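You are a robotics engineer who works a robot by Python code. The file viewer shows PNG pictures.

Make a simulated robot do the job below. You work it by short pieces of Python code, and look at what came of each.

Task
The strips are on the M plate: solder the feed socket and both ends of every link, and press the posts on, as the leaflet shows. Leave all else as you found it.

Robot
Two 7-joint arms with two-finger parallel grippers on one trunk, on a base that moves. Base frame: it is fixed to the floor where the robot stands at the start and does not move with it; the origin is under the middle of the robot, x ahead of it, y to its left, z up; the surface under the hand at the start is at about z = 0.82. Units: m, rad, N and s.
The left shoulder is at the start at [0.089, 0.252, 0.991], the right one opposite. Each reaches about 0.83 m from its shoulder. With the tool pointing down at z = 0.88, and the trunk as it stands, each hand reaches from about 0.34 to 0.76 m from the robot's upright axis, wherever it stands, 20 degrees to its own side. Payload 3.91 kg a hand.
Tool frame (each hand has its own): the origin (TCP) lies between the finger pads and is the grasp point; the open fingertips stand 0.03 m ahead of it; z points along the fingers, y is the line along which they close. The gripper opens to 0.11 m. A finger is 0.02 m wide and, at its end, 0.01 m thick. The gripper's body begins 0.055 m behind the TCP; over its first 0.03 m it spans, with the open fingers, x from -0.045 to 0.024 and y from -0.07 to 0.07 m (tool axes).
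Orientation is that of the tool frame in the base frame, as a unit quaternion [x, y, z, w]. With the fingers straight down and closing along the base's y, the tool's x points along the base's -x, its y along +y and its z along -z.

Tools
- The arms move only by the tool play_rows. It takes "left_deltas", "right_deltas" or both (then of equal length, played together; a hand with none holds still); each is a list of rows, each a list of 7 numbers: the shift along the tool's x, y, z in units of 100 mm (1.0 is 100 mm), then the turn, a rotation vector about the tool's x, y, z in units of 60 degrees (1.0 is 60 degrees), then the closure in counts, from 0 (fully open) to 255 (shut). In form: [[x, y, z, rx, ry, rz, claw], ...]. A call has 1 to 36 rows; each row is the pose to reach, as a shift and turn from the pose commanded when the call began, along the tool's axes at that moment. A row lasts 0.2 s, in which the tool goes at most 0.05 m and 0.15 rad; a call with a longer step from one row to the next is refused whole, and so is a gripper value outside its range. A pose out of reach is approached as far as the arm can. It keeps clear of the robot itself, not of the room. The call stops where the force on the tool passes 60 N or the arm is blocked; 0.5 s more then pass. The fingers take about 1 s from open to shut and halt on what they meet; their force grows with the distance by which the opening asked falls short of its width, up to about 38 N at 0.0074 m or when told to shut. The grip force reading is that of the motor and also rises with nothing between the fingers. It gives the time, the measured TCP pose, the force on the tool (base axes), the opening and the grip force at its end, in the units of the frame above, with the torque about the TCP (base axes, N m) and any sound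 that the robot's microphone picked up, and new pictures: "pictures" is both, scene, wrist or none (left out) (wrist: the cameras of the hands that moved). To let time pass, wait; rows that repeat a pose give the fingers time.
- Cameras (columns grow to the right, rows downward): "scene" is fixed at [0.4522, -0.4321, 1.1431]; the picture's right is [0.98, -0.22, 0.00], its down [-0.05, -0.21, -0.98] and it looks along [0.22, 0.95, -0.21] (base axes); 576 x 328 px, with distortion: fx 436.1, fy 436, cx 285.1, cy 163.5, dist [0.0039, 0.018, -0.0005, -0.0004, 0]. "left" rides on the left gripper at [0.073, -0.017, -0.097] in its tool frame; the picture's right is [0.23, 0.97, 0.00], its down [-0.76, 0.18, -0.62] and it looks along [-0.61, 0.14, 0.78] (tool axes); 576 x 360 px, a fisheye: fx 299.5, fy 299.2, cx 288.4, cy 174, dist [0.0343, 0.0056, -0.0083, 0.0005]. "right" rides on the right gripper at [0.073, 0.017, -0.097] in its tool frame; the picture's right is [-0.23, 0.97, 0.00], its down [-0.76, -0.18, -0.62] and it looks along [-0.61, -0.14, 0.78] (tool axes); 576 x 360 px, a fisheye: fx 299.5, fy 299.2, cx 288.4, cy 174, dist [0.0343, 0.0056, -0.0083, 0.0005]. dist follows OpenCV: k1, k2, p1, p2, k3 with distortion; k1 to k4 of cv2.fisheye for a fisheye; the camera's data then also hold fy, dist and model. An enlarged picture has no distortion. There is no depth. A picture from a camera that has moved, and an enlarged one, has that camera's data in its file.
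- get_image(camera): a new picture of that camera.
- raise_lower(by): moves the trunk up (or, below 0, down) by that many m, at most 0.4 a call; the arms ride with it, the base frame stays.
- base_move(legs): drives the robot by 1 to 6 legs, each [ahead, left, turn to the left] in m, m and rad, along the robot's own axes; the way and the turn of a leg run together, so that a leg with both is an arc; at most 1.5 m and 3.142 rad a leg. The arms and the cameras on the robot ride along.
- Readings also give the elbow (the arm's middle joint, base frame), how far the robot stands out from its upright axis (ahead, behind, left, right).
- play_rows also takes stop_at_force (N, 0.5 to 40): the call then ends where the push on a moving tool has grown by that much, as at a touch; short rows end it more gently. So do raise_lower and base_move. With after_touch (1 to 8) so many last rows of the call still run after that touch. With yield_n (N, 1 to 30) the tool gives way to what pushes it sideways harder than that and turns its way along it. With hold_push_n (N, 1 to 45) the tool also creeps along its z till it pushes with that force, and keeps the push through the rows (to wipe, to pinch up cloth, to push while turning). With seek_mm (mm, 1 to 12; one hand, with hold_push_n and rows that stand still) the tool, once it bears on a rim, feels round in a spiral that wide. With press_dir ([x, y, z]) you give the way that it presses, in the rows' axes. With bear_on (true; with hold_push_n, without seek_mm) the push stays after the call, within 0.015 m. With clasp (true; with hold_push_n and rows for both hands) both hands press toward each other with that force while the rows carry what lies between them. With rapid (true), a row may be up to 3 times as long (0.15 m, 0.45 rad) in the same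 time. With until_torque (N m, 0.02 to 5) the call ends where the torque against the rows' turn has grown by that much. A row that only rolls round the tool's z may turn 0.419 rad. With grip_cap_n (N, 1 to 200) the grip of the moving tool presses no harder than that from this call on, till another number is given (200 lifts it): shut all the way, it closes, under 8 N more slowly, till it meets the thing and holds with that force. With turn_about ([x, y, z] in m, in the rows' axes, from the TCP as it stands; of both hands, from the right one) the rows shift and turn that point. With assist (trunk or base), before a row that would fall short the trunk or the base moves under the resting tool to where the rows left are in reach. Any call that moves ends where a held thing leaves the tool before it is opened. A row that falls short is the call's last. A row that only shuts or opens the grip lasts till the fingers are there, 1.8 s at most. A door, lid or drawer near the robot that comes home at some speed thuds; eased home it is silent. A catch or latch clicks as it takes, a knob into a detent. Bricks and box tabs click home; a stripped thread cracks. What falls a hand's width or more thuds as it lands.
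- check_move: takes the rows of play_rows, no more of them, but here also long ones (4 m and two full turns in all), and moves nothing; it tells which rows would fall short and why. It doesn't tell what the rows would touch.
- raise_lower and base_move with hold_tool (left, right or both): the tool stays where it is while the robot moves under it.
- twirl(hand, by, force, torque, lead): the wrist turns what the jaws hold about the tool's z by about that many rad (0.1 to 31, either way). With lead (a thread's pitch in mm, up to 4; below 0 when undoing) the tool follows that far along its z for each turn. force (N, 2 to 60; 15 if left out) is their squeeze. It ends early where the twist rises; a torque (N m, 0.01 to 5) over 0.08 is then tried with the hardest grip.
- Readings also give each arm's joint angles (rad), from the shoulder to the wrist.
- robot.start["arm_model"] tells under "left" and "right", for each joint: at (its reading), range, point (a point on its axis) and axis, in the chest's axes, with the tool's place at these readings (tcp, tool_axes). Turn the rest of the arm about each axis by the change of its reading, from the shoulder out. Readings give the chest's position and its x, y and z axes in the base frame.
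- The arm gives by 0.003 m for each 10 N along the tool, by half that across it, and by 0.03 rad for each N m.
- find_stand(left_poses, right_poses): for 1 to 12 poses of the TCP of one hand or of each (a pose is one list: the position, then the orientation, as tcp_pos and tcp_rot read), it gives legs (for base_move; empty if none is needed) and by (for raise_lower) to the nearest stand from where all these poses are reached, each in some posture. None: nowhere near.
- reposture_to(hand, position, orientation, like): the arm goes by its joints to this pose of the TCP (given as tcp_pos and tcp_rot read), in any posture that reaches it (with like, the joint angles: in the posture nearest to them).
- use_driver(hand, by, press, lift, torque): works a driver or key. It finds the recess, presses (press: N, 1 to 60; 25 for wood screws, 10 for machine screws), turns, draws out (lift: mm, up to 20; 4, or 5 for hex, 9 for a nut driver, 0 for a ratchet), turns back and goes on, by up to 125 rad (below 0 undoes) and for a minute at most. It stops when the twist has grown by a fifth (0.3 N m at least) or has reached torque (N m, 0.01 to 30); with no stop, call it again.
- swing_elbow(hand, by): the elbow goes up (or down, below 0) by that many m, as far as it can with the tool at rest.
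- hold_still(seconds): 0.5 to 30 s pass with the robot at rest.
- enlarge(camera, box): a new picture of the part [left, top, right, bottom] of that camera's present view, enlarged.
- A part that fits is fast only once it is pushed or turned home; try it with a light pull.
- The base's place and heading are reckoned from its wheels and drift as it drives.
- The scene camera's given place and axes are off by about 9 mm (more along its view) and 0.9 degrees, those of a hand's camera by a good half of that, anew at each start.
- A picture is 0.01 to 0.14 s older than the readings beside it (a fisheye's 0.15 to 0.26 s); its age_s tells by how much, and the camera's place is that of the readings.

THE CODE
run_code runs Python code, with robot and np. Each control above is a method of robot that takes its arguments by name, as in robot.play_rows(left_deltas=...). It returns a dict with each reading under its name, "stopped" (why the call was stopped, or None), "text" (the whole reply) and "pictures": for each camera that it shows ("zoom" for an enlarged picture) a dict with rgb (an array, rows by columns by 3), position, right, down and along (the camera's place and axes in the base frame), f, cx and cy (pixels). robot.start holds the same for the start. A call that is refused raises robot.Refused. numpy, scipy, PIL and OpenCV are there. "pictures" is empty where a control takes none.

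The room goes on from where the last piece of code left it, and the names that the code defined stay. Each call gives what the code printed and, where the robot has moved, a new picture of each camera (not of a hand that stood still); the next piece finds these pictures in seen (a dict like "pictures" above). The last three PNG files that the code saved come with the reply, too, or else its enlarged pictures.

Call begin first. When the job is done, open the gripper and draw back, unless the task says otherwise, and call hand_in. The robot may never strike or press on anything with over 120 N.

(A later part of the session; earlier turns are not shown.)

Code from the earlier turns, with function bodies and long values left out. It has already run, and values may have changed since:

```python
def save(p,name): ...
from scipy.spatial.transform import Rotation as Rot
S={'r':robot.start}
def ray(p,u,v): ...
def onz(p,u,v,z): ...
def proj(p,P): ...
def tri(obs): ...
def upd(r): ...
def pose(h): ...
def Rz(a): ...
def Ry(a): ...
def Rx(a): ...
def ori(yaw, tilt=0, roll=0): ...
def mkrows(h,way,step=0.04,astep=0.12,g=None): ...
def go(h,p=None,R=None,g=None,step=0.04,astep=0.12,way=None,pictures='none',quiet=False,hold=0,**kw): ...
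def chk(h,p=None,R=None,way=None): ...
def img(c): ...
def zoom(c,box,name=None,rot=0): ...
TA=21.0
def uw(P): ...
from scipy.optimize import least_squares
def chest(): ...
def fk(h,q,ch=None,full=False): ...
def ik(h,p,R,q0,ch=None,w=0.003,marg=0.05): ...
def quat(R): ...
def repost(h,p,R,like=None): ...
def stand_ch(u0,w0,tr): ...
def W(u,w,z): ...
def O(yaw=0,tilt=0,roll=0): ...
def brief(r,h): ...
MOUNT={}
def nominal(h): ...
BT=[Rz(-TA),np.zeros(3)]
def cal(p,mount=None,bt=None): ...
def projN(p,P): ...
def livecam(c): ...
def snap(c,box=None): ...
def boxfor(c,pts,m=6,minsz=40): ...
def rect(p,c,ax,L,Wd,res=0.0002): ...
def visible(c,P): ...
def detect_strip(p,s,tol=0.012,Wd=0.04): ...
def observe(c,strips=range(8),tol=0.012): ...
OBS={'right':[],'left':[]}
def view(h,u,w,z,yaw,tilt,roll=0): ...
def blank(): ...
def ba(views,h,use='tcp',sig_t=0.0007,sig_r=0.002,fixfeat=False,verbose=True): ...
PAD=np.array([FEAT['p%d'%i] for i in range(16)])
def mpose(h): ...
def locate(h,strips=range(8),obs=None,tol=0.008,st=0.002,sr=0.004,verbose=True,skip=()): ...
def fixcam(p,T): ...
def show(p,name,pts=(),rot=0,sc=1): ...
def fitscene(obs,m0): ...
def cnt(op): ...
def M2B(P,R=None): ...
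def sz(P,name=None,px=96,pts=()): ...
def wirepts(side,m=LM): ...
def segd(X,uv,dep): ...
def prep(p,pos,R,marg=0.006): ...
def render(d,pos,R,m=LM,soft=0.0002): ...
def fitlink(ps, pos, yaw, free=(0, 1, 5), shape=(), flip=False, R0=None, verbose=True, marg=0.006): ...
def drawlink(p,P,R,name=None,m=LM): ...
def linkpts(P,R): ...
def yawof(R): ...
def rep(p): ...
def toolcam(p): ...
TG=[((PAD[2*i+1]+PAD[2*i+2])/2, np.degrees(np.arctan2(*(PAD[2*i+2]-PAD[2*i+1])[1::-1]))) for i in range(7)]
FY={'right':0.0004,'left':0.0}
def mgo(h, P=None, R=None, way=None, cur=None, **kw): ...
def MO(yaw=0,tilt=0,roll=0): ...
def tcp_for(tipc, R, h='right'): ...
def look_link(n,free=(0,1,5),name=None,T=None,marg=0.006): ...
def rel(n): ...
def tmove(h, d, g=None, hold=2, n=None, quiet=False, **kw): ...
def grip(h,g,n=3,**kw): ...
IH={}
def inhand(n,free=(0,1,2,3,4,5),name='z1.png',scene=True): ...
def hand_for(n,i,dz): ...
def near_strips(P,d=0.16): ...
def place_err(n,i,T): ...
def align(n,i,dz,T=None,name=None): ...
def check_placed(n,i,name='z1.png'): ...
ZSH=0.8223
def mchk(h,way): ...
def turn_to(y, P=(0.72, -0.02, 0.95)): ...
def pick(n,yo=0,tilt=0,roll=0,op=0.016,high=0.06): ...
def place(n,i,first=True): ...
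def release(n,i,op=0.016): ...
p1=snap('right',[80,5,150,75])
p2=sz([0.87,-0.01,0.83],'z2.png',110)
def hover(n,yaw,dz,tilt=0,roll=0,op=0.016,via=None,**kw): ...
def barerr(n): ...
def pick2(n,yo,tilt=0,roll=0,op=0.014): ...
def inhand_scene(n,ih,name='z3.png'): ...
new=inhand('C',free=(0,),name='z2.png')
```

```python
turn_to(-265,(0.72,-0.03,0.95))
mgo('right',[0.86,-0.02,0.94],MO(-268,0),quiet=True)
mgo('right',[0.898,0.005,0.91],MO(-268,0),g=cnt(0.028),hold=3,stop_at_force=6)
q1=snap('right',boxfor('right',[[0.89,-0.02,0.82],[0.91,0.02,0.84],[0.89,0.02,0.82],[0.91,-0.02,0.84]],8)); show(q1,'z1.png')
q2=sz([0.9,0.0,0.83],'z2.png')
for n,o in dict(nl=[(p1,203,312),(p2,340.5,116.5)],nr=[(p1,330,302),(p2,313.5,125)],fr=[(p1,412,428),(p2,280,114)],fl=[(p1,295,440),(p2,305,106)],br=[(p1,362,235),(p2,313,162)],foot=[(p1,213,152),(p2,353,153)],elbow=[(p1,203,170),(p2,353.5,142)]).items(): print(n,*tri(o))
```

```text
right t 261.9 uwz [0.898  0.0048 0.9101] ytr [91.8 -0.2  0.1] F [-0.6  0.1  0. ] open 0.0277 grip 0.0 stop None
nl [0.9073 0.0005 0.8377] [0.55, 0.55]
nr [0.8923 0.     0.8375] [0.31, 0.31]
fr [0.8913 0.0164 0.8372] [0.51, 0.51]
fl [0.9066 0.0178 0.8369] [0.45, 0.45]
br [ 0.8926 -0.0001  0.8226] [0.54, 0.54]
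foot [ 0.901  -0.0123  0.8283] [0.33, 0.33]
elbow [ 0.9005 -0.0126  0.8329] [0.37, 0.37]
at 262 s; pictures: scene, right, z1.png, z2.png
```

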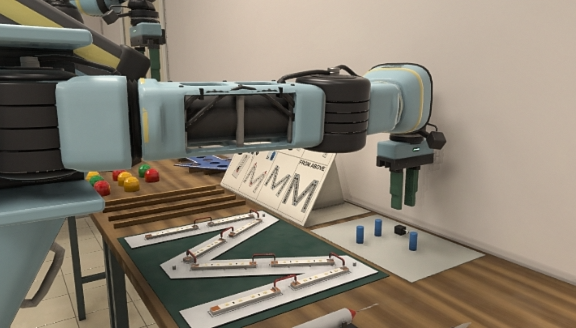

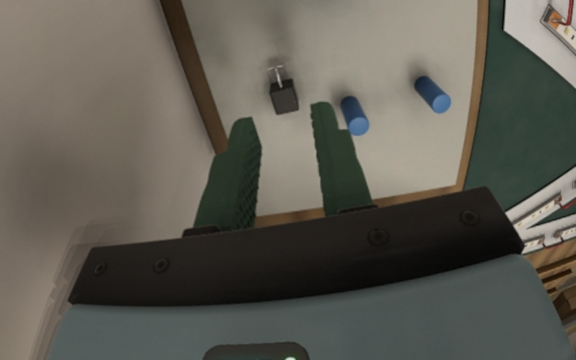

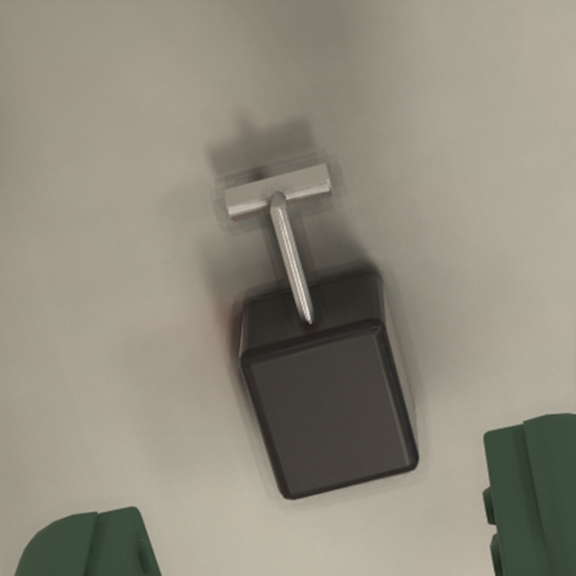

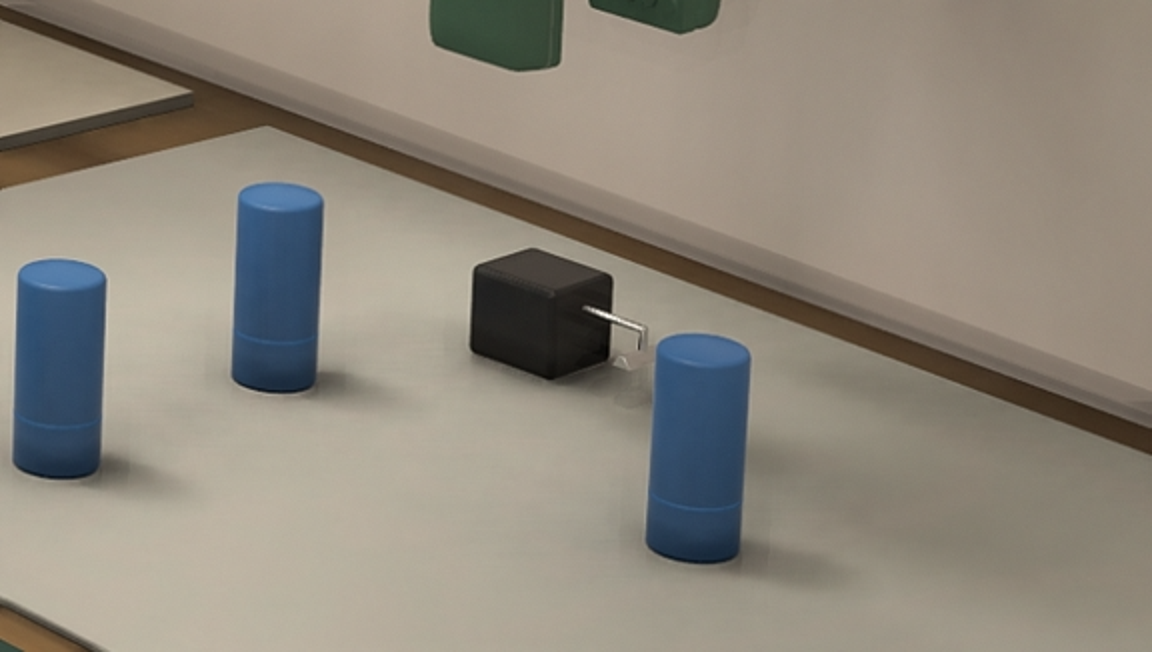

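```python
C4=np.array([onz(q1,*uv,0.8373) for uv in [(241,357),(385,323),(419,466),(285,499)]]); ft=onz(q1,278,190,0.8283); print(C4,ft)
bc=C4.mean(0); d=(C4[0]+C4[1]-C4[2]-C4[3]); d2=C4[1]-C4[0]+C4[2]-C4[3]
print(np.degrees(np.arctan2(d[1],d[0])),np.degrees(np.arctan2(d2[1],d2[0]))+90,np.degrees(np.arctan2(*(ft-bc)[1::-1])),np.linalg.norm((ft-bc)[:2]))
sy=float(np.degrees(np.arctan2(*(ft-bc)[1::-1])))
SOCK=dict(P=np.array([bc[0],bc[1],ZSH]),R=Rz(sy))
def sockpts(P,R): return P+np.array([[x,y,z] for x in(-0.0085,0.0085) for y in (-0.0075,0.0075) for z in (0,0.015)]+[[0.021,y,0.006] for y in (-0.0055,0,0.0055)])@R.T
Rh=MO(sy+180)
mgo('right',tcp_for(SOCK['P']+[0,0,0.018],Rh),Rh,hold=2,stop_at_force=5)
q1=snap('right',boxfor('right',sockpts(SOCK['P'],SOCK['R']),10)); show(q1,'z1.png',sockpts(SOCK['P'],SOCK['R']))
```

```text
[[0.9069 0.0021 0.8373]
 [0.8914 0.0014 0.8373]
 [0.8907 0.018  0.8373]
 [0.9059 0.019  0.8373]] [ 0.9002 -0.0112  0.8283]
-87.2022517387955 -86.97159098275779 -86.20328998453724 0.02130701289483814
right t 264.1 uwz [0.9009 0.0095 0.8703] ytr [93.7  0.3  0. ] F [-0.5  0.5 -0.6] open 0.0277 grip 0.1 stop None
at 264 s; pictures: scene, right, z1.png
```

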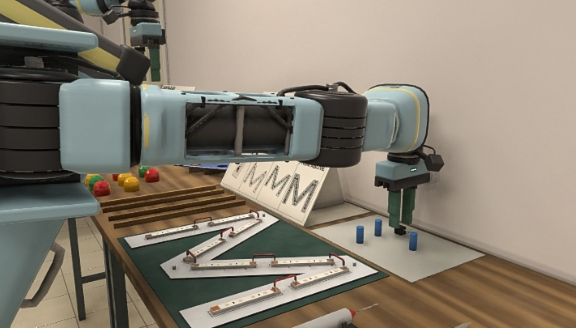

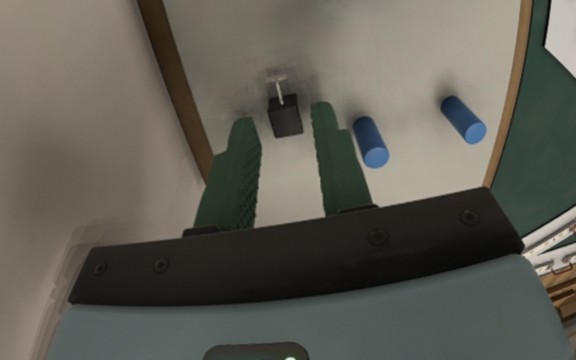

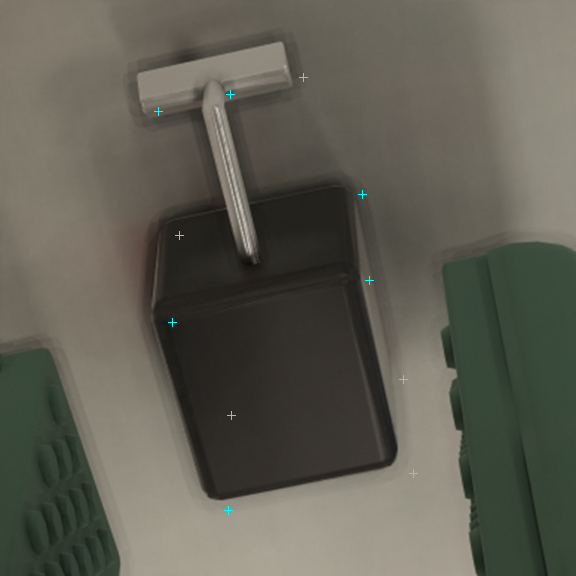

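```python
C4=np.array([onz(q1,*uv,0.8373) for uv in [(152,312),(357,267),(399,462),(210,501)]]); ft=onz(q1,215,80,0.8283)
bc=C4.mean(0); print(bc,ft,np.degrees(np.arctan2(*(ft-bc)[1::-1])))
SOCK=dict(P=np.array([bc[0],bc[1],ZSH]),R=Rz(-87.0)); Rh=MO(93)
mgo('right',tcp_for(SOCK['P']+[0,0.001,0.0035],Rh),Rh,hold=2,stop_at_force=5)
t,R=mpose('right'); zs=t[2]-ZSH
grip('right',255,4,grip_cap_n=10)
q1=toolcam(snap('right',[250,65,320,145])); show(q1,'z1.png')
tmove('right',[0,0,0.06],n=5)
q2=toolcam(snap('right',[250,65,320,145])); show(q2,'z2.png')
sz(mpose('right')[0]-[0,0,0.025],'z3.png')
```

```text
[0.8998 0.0089 0.8373] [ 0.9011 -0.0121  0.8283] -86.6104912313218
right t 265.3 uwz [0.9001 0.0104 0.8562] ytr [93.3  0.2 -0.1] F [-0.5  0.5  0.3] open 0.0277 grip 0.1 stop None
right t 267.1 uwz [0.8994 0.0107 0.8567] ytr [92.8  0.1  0.1] F [0.8 0.  0. ] open 0.0155 grip 9.4 stop None
right t 268.7 uwz [0.8986 0.0114 0.9146] ytr [92.8  0.1  0.1] F [ 0.7 -0.2 -0.4] open 0.0155 grip 9.3 stop None
at 269 s; pictures: scene, right, z1.png, z2.png, z3.png
```

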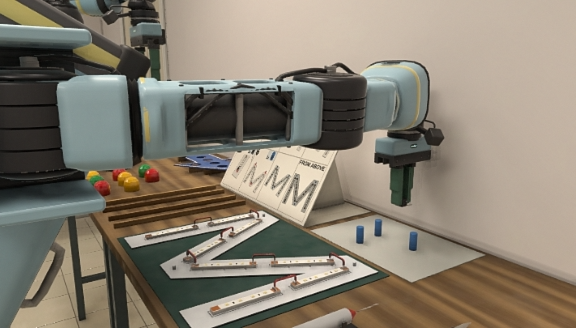

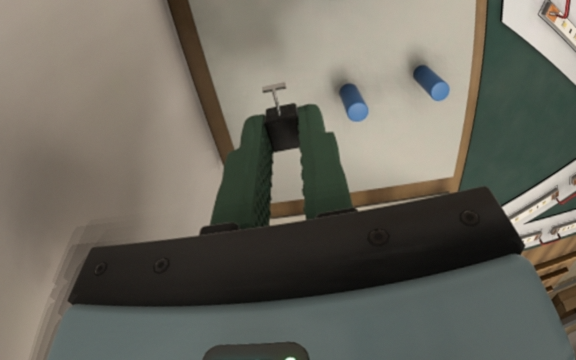

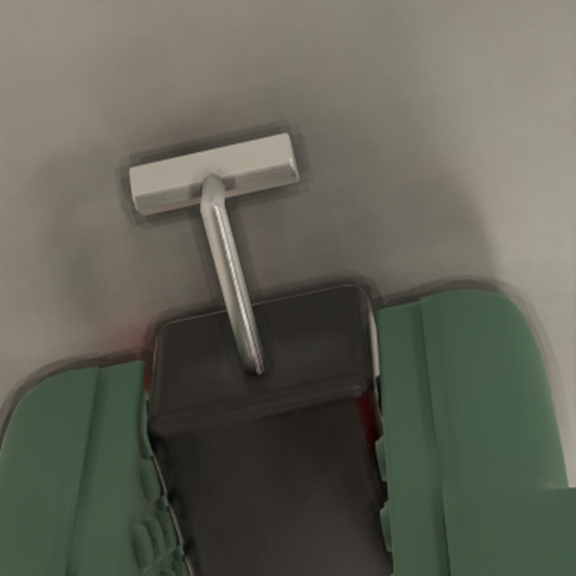

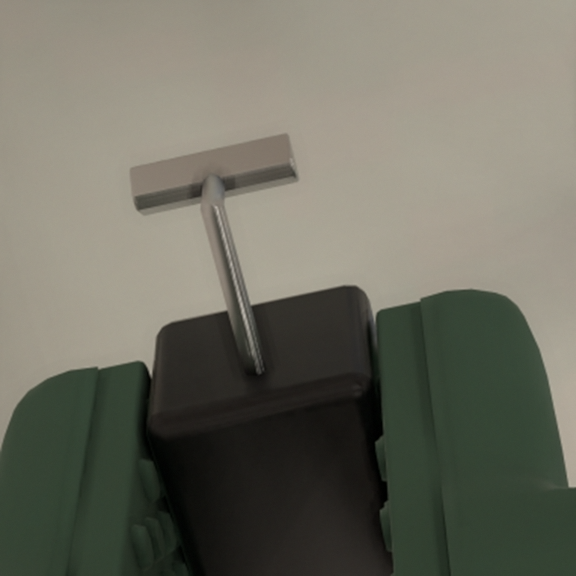

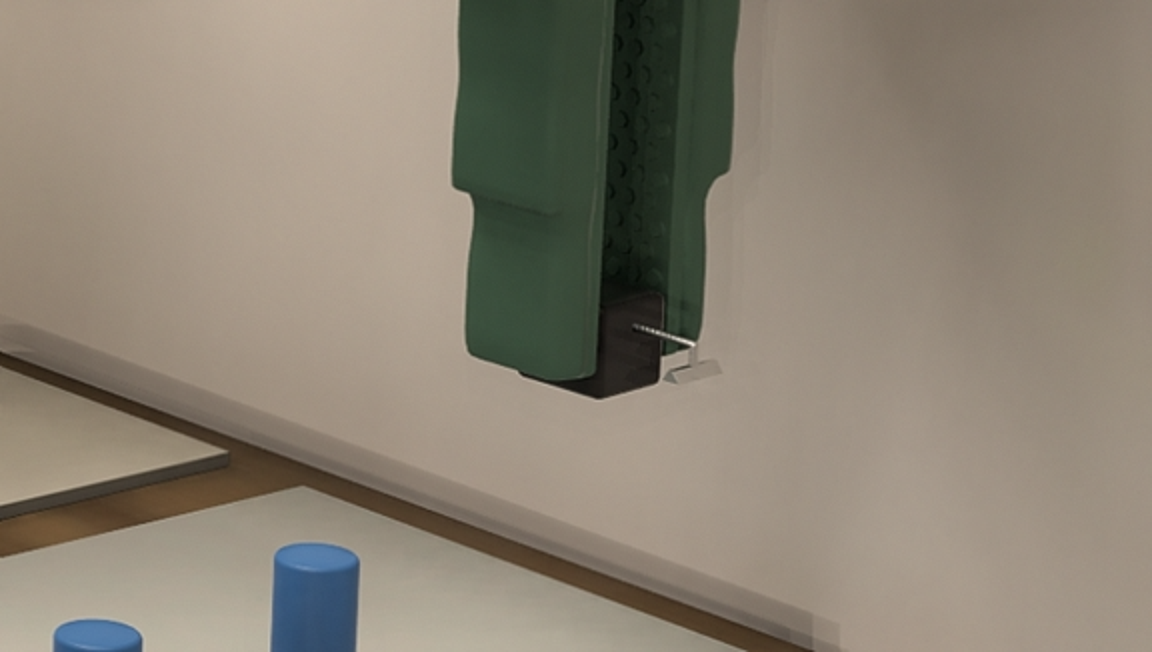

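```python
zf=zs-0.006
ftt=onz(q2,214.5,172,zf); print(zs,ftt, onz(q2,133,190,zf),onz(q2,294,156,zf))
IH['S']=(ftt+[0,0,0.001],np.diag([1.,-1,-1]))
TG.append((PAD[0].copy(),-0.2))
mgo('right',way=[([0.86,-0.01,0.94],None),([0.70,-0.02,0.95],None)],quiet=True)
turn_to(-180,(0.62,0.03,0.95))
mchk('right',[([0.5,0.2,0.95],MO(-180)),hand_for('S',7,0.06),hand_for('S',7,0.0)])
```

```text
0.03389999999999993 [0.0227 0.0007 0.0279] [ 0.0228 -0.005   0.0279] [0.0226 0.0061 0.0279]
right hand would fall short: row 3 (row 3: the arm would meet the robot's body; short by 0.012 m and 0.0 rad; another posture of the arm reaches the last pose; with assist the robot looks for a place from which the rows are in reach)
at 273 s; pictures: scene, right
```

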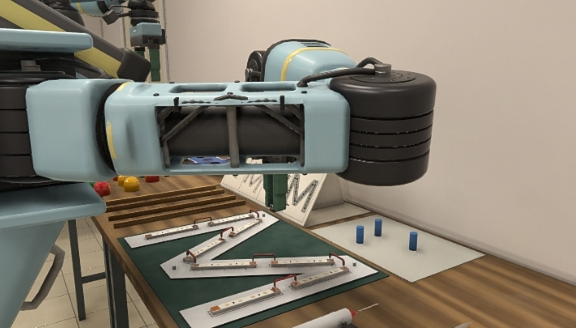

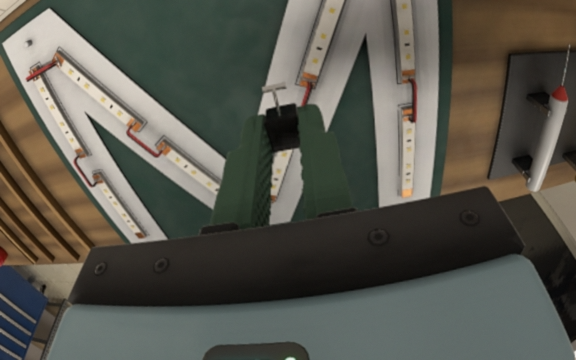

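```python
def base_uw():
    x,y,hd=S['r']['robot x, y, heading']; p=BT[0]@np.array([x,y,0])+BT[1]; return p[0],p[1],np.degrees(hd)+yawof(BT[0])
PAIRS=[]
def addpair(h,tol=0.012):
    T=locate(h,tol=tol,st=0.01,sr=0.02); PAIRS.append((pose(h),T)); return T
def rebase(pairs=None):
    pairs=pairs or PAIRS
    def f(x):
        B=Rz(-TA+x[2]); out=[]
        for (t,R),(t2,R2) in pairs: out+=list((B@t+[x[0],x[1],0]-t2)[:2]/0.0008)+[Rot.from_matrix(B@R@R2.T).as_rotvec()[2]/0.003]
        return out
    s=least_squares(f,[0,0,0]); BT[0]=Rz(-TA+s.x[2]); BT[1]=np.array([s.x[0],s.x[1],0]); print('rebase',s.x,'rms',np.sqrt(np.mean(s.fun**2)).round(2),'base',np.round(base_uw(),3))
r=upd(robot.base_move(legs=[[-0.10,0,0]])); brief(r,'right')
PAIRS.clear(); addpair('right'); rebase()
mchk('right',[([0.5,0.2,0.95],MO(-180)),hand_for('S',7,0.06),hand_for('S',7,0.0)])
mgo('right',[0.50,0.2,0.95],MO(-180),hold=2); addpair('right'); rebase()
blank()
```

```text
right t 274.7 uwz [0.522  0.0288 0.95  ] ytr [-179.8   -0.    -0.1] F [ 0.5 -0.1  0.3] open 0.0155 grip 9.8 stop None
  locate right 10 d mm/mrad [ 1.   0.9 -0.8 -3.1  2.5 -3.2] rms 0.07 sd [0.27 0.11 0.1 ]
rebase [ 0.0009  0.0026 -0.1846] rms 0.0 base [0.117 0.182 0.645]
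every row is in reach
right t 276.2 uwz [0.4988 0.1997 0.9463] ytr [180.  -0.   0.] F [ 0.2 -0.5 -0.5] open 0.0155 grip 9.1 stop None
  locate right 5 d mm/mrad [-2.6  0.9  2.2 -1.  -4.1  3.2] rms 0.1 sd [0.64 0.47 0.16]
rebase [-0.0001  0.0016 -0.0259] rms 0.91 base [0.115 0.181 0.804]
at 276 s; pictures: scene, right, left, b.png
```

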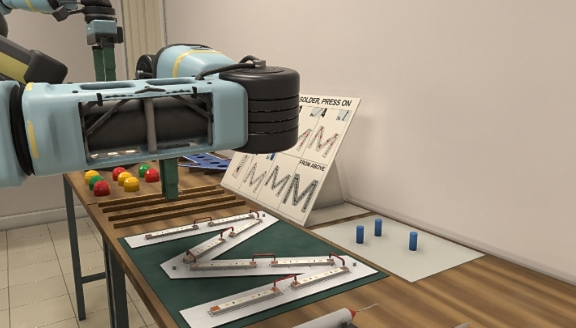

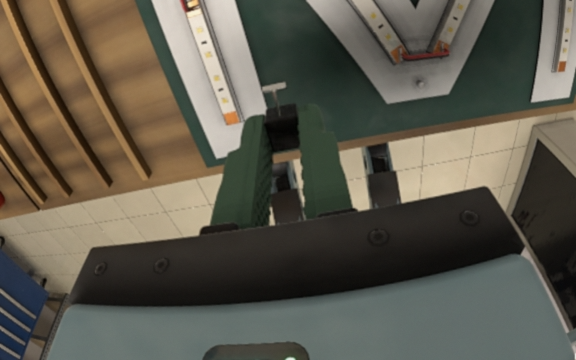

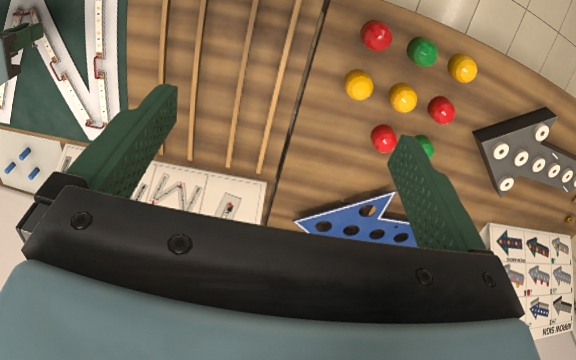

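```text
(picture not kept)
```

```python
def align_s(dz,T=None,name=None):
    t,R=hand_for('S',7,dz); mgo('right',t,R,cur=T,hold=2,quiet=True)
    T=locate('right',[0,3,4],tol=0.005,st=0.0012,sr=0.003); P,R=place_err('S',7,T)
    if name:
        p=fixcam(snap('right',[240,55,320,145]),T); show(p,name,[PAD[0],P]+[PAD[0]+[a,b,0] for a in(-0.0055,0.0055) for b in (-0.0055,0.0055)])
    return T
T=align_s(0.05); T=align_s(0.012,T); T=align_s(0.004,T); T=align_s(0.003,T,'z1.png')
sz(PAD[0],'z2.png')
```

```text
locate right 2 d mm/mrad [ 0.2  1.5  0.5  0.7 -0.1 -0.2] rms 0.05 sd [0.26 0.27 0.64]
   link err mm [ 1.14  1.05 52.89] deg [ 0.02 -0.12  0.26]
  locate right 2 d mm/mrad [-0.  -1.7  3.5 -0.4 -0.1  0.9] rms 0.14 sd [0.16 0.18 0.49]
   link err mm [-0.53 -2.87 15.41] deg [-0.06 -0.23 -0.27]
  locate right 1 d mm/mrad [ 0.9  0.1 -0.1  0.  -0.1  0. ] rms 0.01 sd [0.23 0.23 1.18]
   link err mm [-0.42  1.45  0.36] deg [0.08 0.44 0.15]
  locate right 1 d mm/mrad [-0.5 -1.  -0.  -0.2  0.1 -0.3] rms 0.01 sd [0.23 0.24 1.18]
   link err mm [-0.23 -0.46  2.73] deg [-0.24  0.05  0.14]
at 280 s; pictures: scene, right, z1.png, z2.png
```

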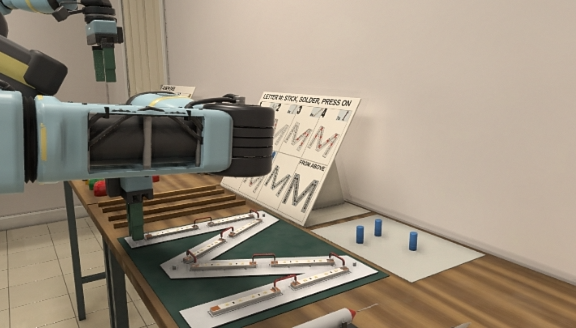

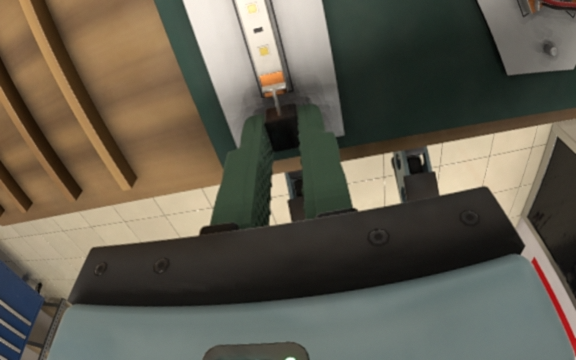

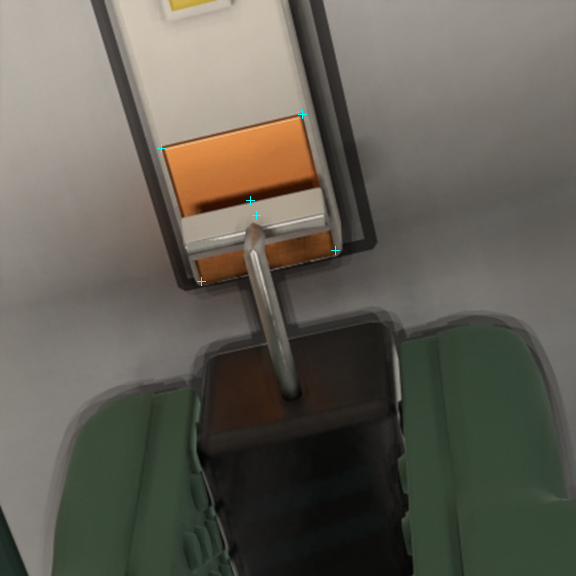

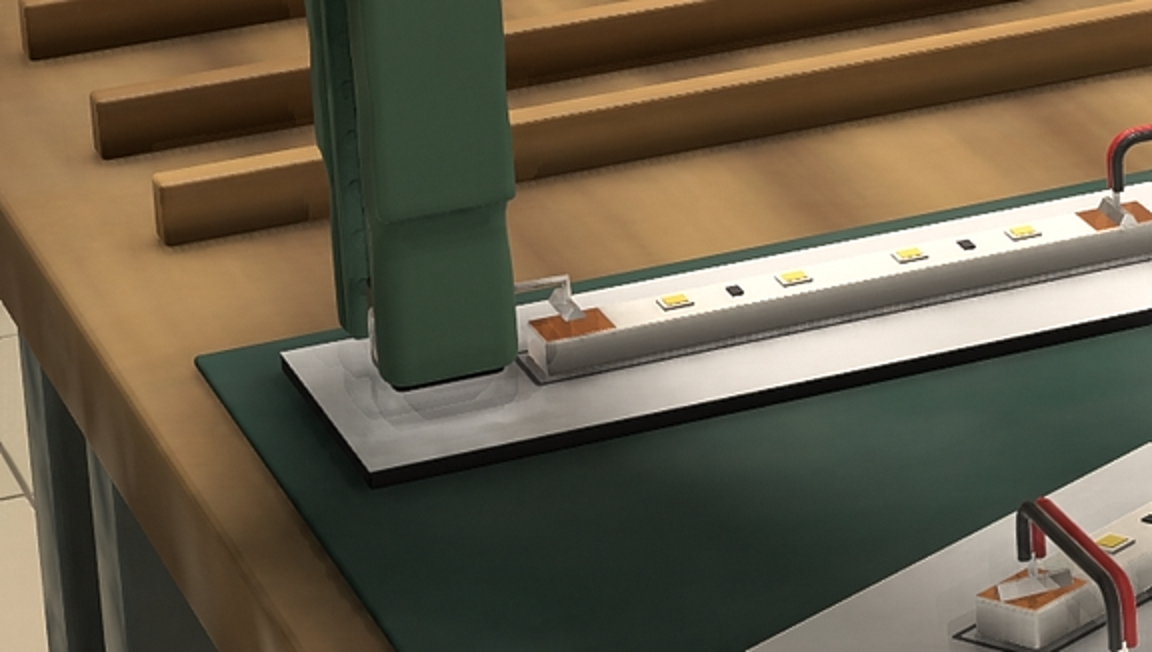

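```python
r=tmove('right',[0.0006,0.0006,-0.006],n=20,hold=0,stop_at_force=1.5)
T=locate('right',[0,3,4],tol=0.005,st=0.0012,sr=0.003); P,R=place_err('S',7,T)
if r['stopped']:
    grip('right',cnt(0.028),4); tmove('right',[0,0,0.04],n=5)
    T=locate('right',[0,3,4],tol=0.005,st=0.0012,sr=0.003)
    p=fixcam(snap('right',boxfor('right',[PAD[0]+[0.01,0.01,0],PAD[0]+[-0.035,-0.01,0.01]],10)),T); show(p,'z1.png',[PAD[0]])
    tmove('right',[0,0,0.04])
sz(PAD[0],'z2.png')
```

```text
right t 283.1 uwz [0.445  0.2533 0.8597] ytr [180.    0.    0.2] F [-0.5  0.2  1. ] open 0.0155 grip 9.1 stop stopped in row 14 (right hand): the force on the tool changed by as much as was asked; the commanded pose now lies on the row's line, as far along as the tool got
   >> stopped in row 14 (right hand): the force on the tool changed by as much as was asked; the commanded pose now lies on the row's line, as far along as the tool got
  locate right 1 d mm/mrad [ 0.3  0.3 -0.   0.  -0.1  0.1] rms 0.0 sd [0.23 0.23 1.17]
   link err mm [ 0.04 -0.   -0.35] deg [-0.22  0.04  0.16]
right t 284.3 uwz [0.445  0.2533 0.8597] ytr [180.    0.    0.2] F [-0.4  0.4 -0.4] open 0.0282 grip 0.0 stop None
right t 285.8 uwz [0.4445 0.2549 0.8999] ytr [180.    0.    0.2] F [ 0.2 -0.3 -1. ] open 0.0282 grip 0.2 stop None
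  locate right 1 d mm/mrad [ 1.3 -1.3 -0.3 -0.5 -0.4 -0.4] rms 0.02 sd [0.26 0.28 1.2 ]
right t 286.8 uwz [0.446  0.2538 0.94  ] ytr [180.    0.    0.2] F [-0.6 -0.2 -1. ] open 0.0282 grip 0.0 stop None
at 287 s; pictures: scene, right, z1.png, z2.png
```

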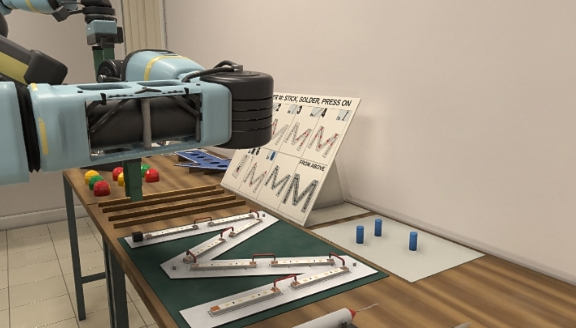

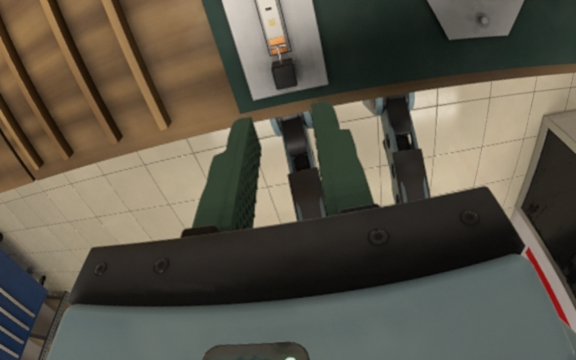

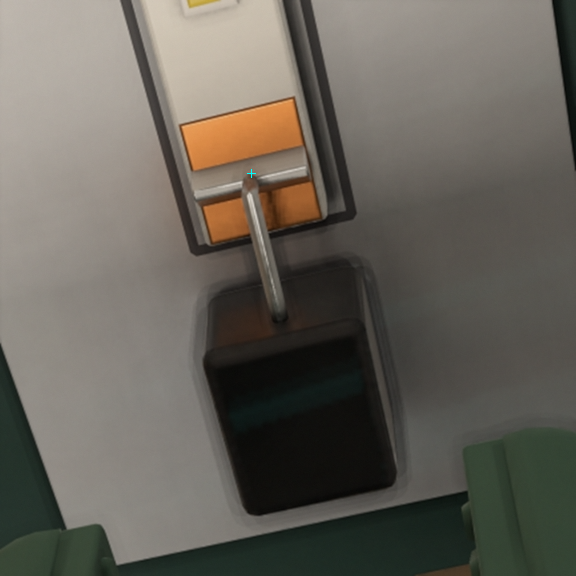

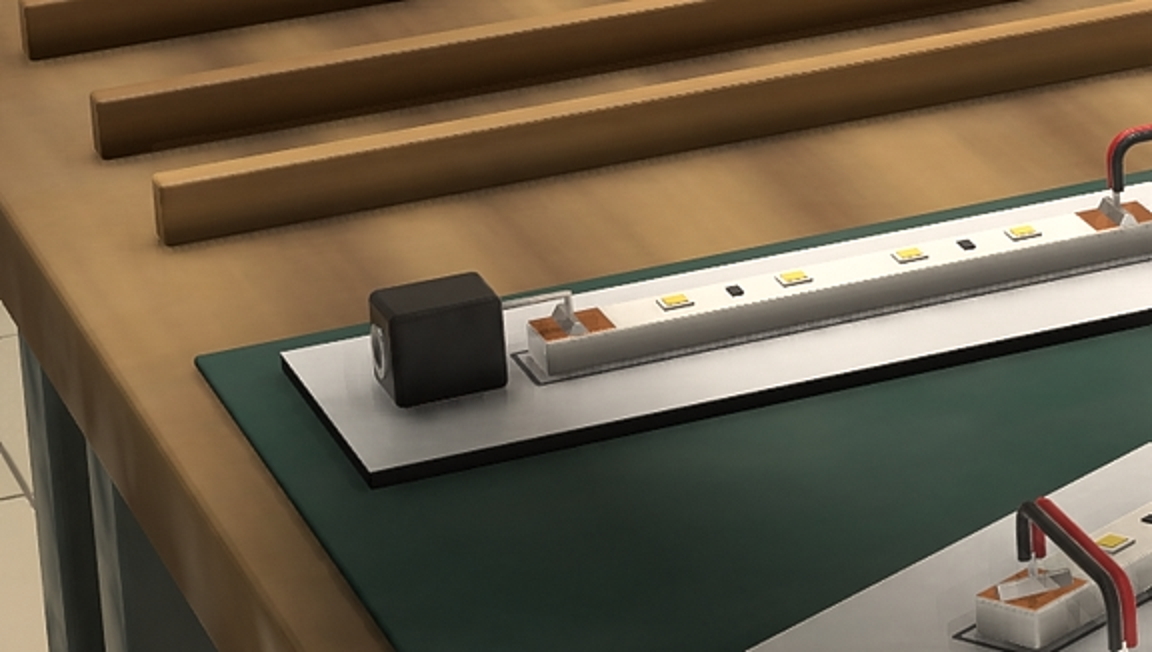

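```python
mgo('right',[0.58,0.08,0.98],MO(-150),hold=2,quiet=True); addpair('right')
mgo('right',[0.58,0.05,0.98],MO(-60),hold=2,quiet=True); addpair('right')
mgo('right',[0.52,-0.02,0.98],MO(10,-5),hold=2,quiet=True); addpair('right')
mgo('right',[0.50,-0.16,0.98],MO(40,0),hold=2,quiet=True); addpair('right'); rebase()
def lview(u,w,z,yaw,tilt,roll=0):
    r=mgo('left',[u,w,z],MO(yaw,tilt,roll),hold=2)
    o=observe('left'); OBS['left'].append(o); print('   ',len(o),r['left_joint angles'])
mgo('left',[0.50,0.42,1.08],MO(-20),quiet=True)
lview(0.52,0.25,1.0,-20,-5)
lview(0.58,0.28,0.96,-70,0)
lview(0.62,0.22,0.95,-110,10)
lview(0.50,0.20,0.94,-50,20)
blank()
```

```text
locate right 13 d mm/mrad [ 0.  -2.6  2.4 -0.3  2.1  1. ] rms 0.1 sd [0.21 0.16 0.09]
  locate right 6 d mm/mrad [-0.7 -1.4  0.1 -2.5  0.2  1.6] rms 0.09 sd [0.34 0.49 0.6 ]
  locate right 14 d mm/mrad [-0.2 -1.6 -0.3 -1.8 -1.1  0.9] rms 0.12 sd [0.16 0.13 0.17]
  locate right 7 d mm/mrad [-1.9 -2.4  2.1  2.3  2.9  2.2] rms 0.06 sd [0.34 0.24 0.51]
rebase [-0.0005  0.0003 -0.0308] rms 1.07 base [0.114 0.18  0.799]
left t 299.1 uwz [0.5169 0.2938 1.0206] ytr [-19.4  -3.4  -0.2] F [-0.8 -0.6 -0.5] open 0.1103 grip 0.1 stop None
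   >> left hand out of reach, approached as far as the arm can: row 4 (row 4: joint 2 at its end (1 is at the shoulder); short by 0.011 m and 0.017 rad)
    12 [-0.67, 2.559, 1.56, 2.016, 1.981, -1.635, 1.091]
left t 299.8 uwz [0.5212 0.2935 1.0161] ytr [-23.3  -3.2  -0.4] F [ 0.2 -0.5  0. ] open 0.1103 grip 0.1 stop None
   >> left hand out of reach, approached as far as the arm can: row 1 (row 1: joint 2 at its end (1 is at the shoulder); short by 0.005 m and 0.035 rad)
    12 [-0.695, 2.562, 1.58, 2.009, 1.958, -1.648, 1.026]
left t 300.5 uwz [0.5249 0.2936 1.0129] ytr [-26.2  -2.6  -0.8] F [-0.   0.8  0.5] open 0.1103 grip 0.0 stop None
   >> left hand out of reach, approached as far as the arm can: row 1 (row 1: joint 2 at its end (1 is at the shoulder); short by 0.006 m and 0.07 rad)
    11 [-0.696, 2.56, 1.595, 1.997, 1.951, -1.655, 0.967]
left t 301.0 uwz [0.5243 0.29   1.0093] ytr [-27.2  -1.8  -1. ] F [ 0.1 -0.3  0.1] open 0.1103 grip 0.0 stop None
   >> left hand out of reach, approached as far as the arm can: row 1 (row 1: joint 2 at its end (1 is at the shoulder); short by 0.019 m and 0.087 rad)
    11 [-0.649, 2.564, 1.529, 2.012, 1.958, -1.588, 0.946]
at 301 s; pictures: scene, right, left, b.png
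```

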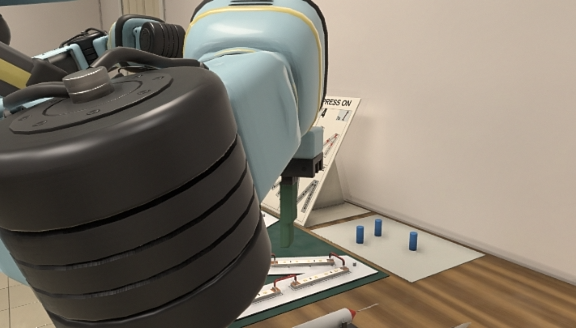

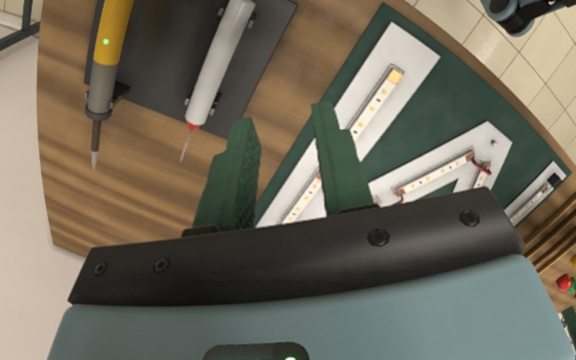

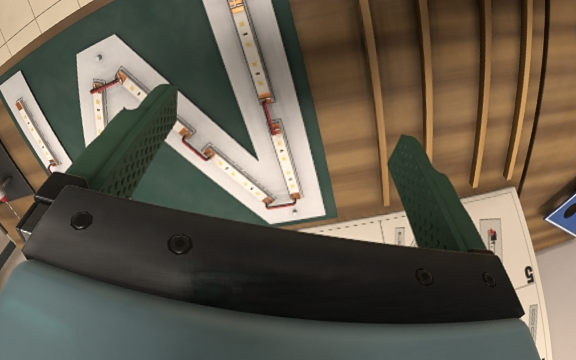

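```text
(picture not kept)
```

```python
r=mgo('left',[0.45,0.55,1.10],MO(0)); ql=np.array(r['left_joint angles']); print(ql,uw(r['left_elbow']))
p,R=pose('left')
q0=ql.copy(); q0[:3]=[2.3,1.0,-1.7]
q,e=ik('left',p,R,q0); print(q,e,uw(fk('left',q,full=True)[2][3]))
try: r=repost('left',p,R,q)
except robot.Refused as ex: print('refused',ex)
```

```text
left t 303.1 uwz [0.4483 0.5486 1.097 ] ytr [-0.3  0.2 -0.7] F [-0.1  0.6  0.3] open 0.1103 grip 0.2 stop None
[-0.337  1.794  1.559  2.145  2.096 -2.007  0.906] [0.2592 0.7495 1.1399]
[ 2.9171  1.3554 -1.7188  2.1561  2.0947 -1.9571  0.8869] 0.005821244986921925 [0.2538 0.7483 1.1457]
left t 310.6 uwz [0.449  0.549  1.0972] ytr [-0.5  0.1 -0.9] F [0.3 0.2 0. ] open 0.1103 grip 0.1 stop None
[2.815, 1.346, -1.602, 2.143, 2.098, -2.002, 0.899] [-0.0273, 0.7926, 1.143]
at 311 s; pictures: scene, left
```

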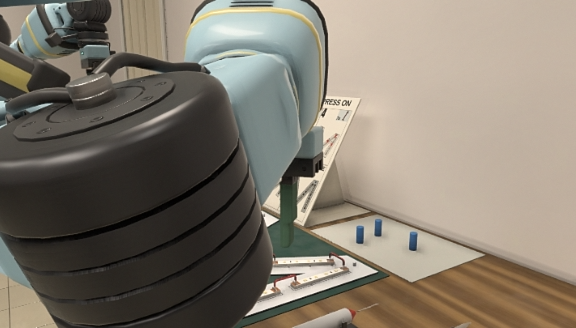

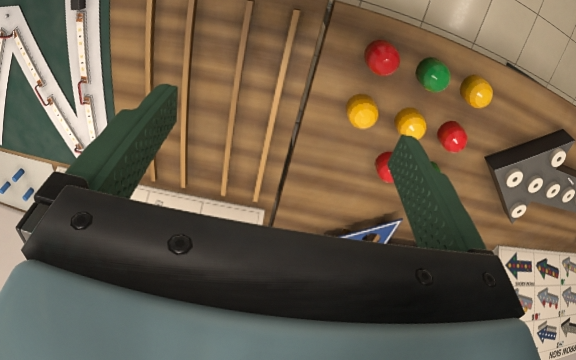

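```python
mgo('right',[0.45,-0.24,1.02],MO(20),quiet=True)
mgo('left',[0.50,0.40,1.02],MO(-10))
lview(0.52,0.25,0.98,-10,-8)
lview(0.58,0.28,0.96,-70,0)
lview(0.62,0.22,0.95,-110,10)
lview(0.50,0.20,0.94,-50,25)
lview(0.54,0.12,0.97,30,-5)
lview(0.60,0.14,0.96,-150,0)
lview(0.58,0.12,0.95,-90,15,15)
blank()
```

```text
left t 313.1 uwz [0.5005 0.3995 1.0196] ytr [-9.6  0.   0.1] F [0.8 0.  0.3] open 0.1103 grip 0.1 stop None
left t 314.5 uwz [0.522  0.2523 0.9766] ytr [-9.9 -7.6  0.2] F [-0.1  0.   0.3] open 0.1103 grip 0.1 stop None
    9 [2.443, 0.44, -1.677, 1.923, 1.988, -1.546, 1.267]
left t 316.9 uwz [0.5788 0.2778 0.9633] ytr [-69.9  -0.2   0.1] F [-0.5  0.1 -0.6] open 0.1103 grip 0.0 stop None
    8 [2.358, 0.51, -1.616, 1.862, 1.791, -1.583, 0.115]
left t 318.8 uwz [0.621  0.2212 0.9498] ytr [-110.2   10.2   -0.4] F [ 0.8  0.  -0.2] open 0.1103 grip 0.0 stop None
    8 [2.222, 0.382, -1.524, 1.607, 1.791, -1.518, -0.7]
left t 321.4 uwz [0.5011 0.1981 0.9385] ytr [-49.7  25.3   0. ] F [-0.4 -0.   0.3] open 0.1103 grip 0.1 stop None
    13 [2.26, 0.499, -1.58, 2.307, 1.339, -1.272, 0.984]
left t 324.5 uwz [0.5374 0.1194 0.9714] ytr [30.1 -4.9  0.3] F [ 0.3 -0.7  0.6] open 0.1103 grip 0.0 stop None
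    11 [2.297, 0.089, -1.515, 1.625, 1.831, -1.595, 2.065]
left t 327.8 uwz [0.5704 0.1311 0.9639] ytr [117.8  -2.7   3. ] F [-1.1  0.2 -0.1] open 0.1103 grip 0.0 stop None
   >> left hand out of reach, approached as far as the arm can: row 14 (row 14: joint 1, 7 at its end (1 is at the shoulder); short by 0.001 m and 0.105 rad)
    8 [2.962, -0.152, -2.354, 1.592, 2.719, -0.929, 3.007]
left t 328.1 uwz [0.5713 0.1297 0.9631] ytr [118.8  -2.3   3.3] F [-0.4 -0.7 -0.4] open 0.1103 grip 0.1 stop None
   >> left hand out of reach, approached as far as the arm can: row 1 (row 1: joint 1, 7 at its end (1 is at the shoulder); short by 0.001 m and 0.105 rad)
    8 [2.955, -0.157, -2.358, 1.58, 2.724, -0.939, 3.019]
at 328 s; pictures: scene, right, left, b.png
```

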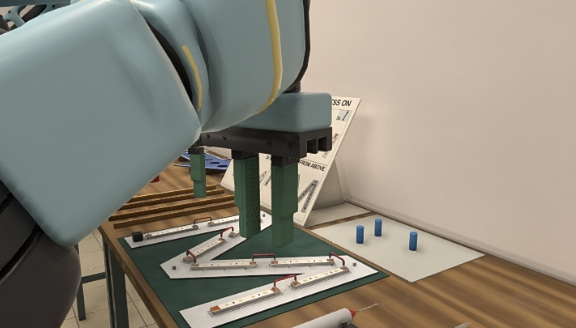

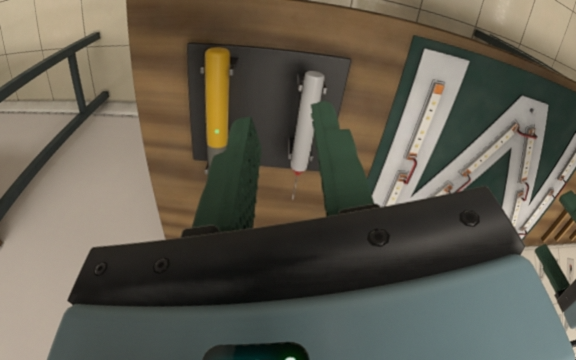

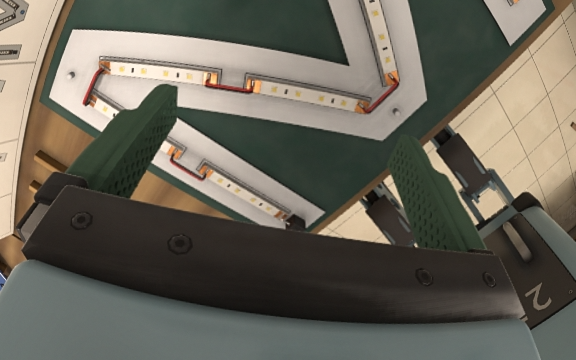

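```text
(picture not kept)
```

```python
mgo('left',[0.55,0.2,1.0],MO(20),quiet=True)
mgo('left',[0.56,0.22,0.99],MO(-70),quiet=True)
lview(0.60,0.14,0.96,-150,0)
lview(0.58,0.14,0.95,-90,15,15)
lview(0.55,0.2,0.95,-60,-15,-15)
aL=ba(OBS['left'],'left','tcp',fixfeat=True); print(aL[2]*1000)
MOUNT['left']=aL[0]
r=mgo('left',[0.55,0.28,0.98],MO(-60),g=255,hold=5)
q=toolcam(snap('left',[261,85,321,145])); show(q,'z1.png',[[0.01,y,z] for y in (-0.01,0,0.01) for z in (0.03,0.02,0.01,0.0)])
print(r['left_joint angles'],uw(r['left_elbow']))
```

```text
left t 337.5 uwz [0.6025 0.1398 0.9615] ytr [-150.1    0.     0.1] F [ 1.3 -0.5 -0.5] open 0.1103 grip 0.1 stop None
    8 [2.33, 0.094, -1.597, 1.475, 1.777, -1.585, -1.251]
left t 340.0 uwz [0.5782 0.1388 0.9501] ytr [-89.7  14.6  15.3] F [0.1 0.2 0.3] open 0.1103 grip 0.1 stop None
    9 [2.349, 0.271, -1.644, 1.885, 1.491, -1.253, 0.112]
left t 342.2 uwz [0.5492 0.2022 0.9505] ytr [-60.2 -14.6 -14.9] F [0.1 0.4 0. ] open 0.1103 grip 0.2 stop None
    7 [2.309, 0.215, -1.66, 1.555, 2.077, -1.698, 0.312]
tcp mount d [-4.572   3.0289  0.1316] [0.9815 0.2335 0.4041] ray rms mrad 0.1997336843983045 pose rms [0.6837 0.8225 0.6112 1.3652 1.3882 5.5167]
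   sd [0.2597 0.2595 0.2405 0.7095 0.8106 0.7098]
[[  0.2545   1.012    0.1388   0.1927   0.2169  -1.326 ]
 [ -0.2252   0.9763  -0.1892   1.8024  -1.0397   4.4954]
 [  0.5718   0.0489  -0.836   -1.0352   1.9052   0.4289]
 [  0.7808   1.5148  -0.0359   1.1801  -0.7696   2.6344]
 [ -0.0262  -1.2352  -0.8499   2.0791   0.5609   0.039 ]
 [ -0.0427   0.2595  -0.3277  -1.3103  -0.4111  -1.1863]
 [ -0.0905  -0.2277  -0.2677  -1.4409   0.2647   3.1387]
 [ -1.5408   0.2448   0.479   -2.2551   1.4193  -1.9177]
 [  0.7338   0.3786  -0.18    -0.8198   1.9902  -2.2812]
 [  1.0591  -1.1817  -0.2359   0.0724   1.6307   0.8602]
 [  0.212    0.6633   1.1513  -2.5363  -2.7228 -18.2042]
 [ -1.0706   0.6828   1.273   -0.1674   0.2659   5.8867]
 [ -0.0005   1.2184  -0.1721  -1.6124   2.6877  -4.3438]
 [  0.602   -0.7131  -0.5533  -0.2547  -0.2742  -2.3173]]
left t 344.1 uwz [0.5522 0.2786 0.9796] ytr [-59.9  -0.3  -0.2] F [ 0.8 -0.4  0.3] open 0.0 grip 29.1 stop None
[2.433, 0.532, -1.648, 1.951, 1.859, -1.552, 0.349] [0.4712 0.5771 1.172 ]
at 344 s; pictures: scene, left, z1.png
```

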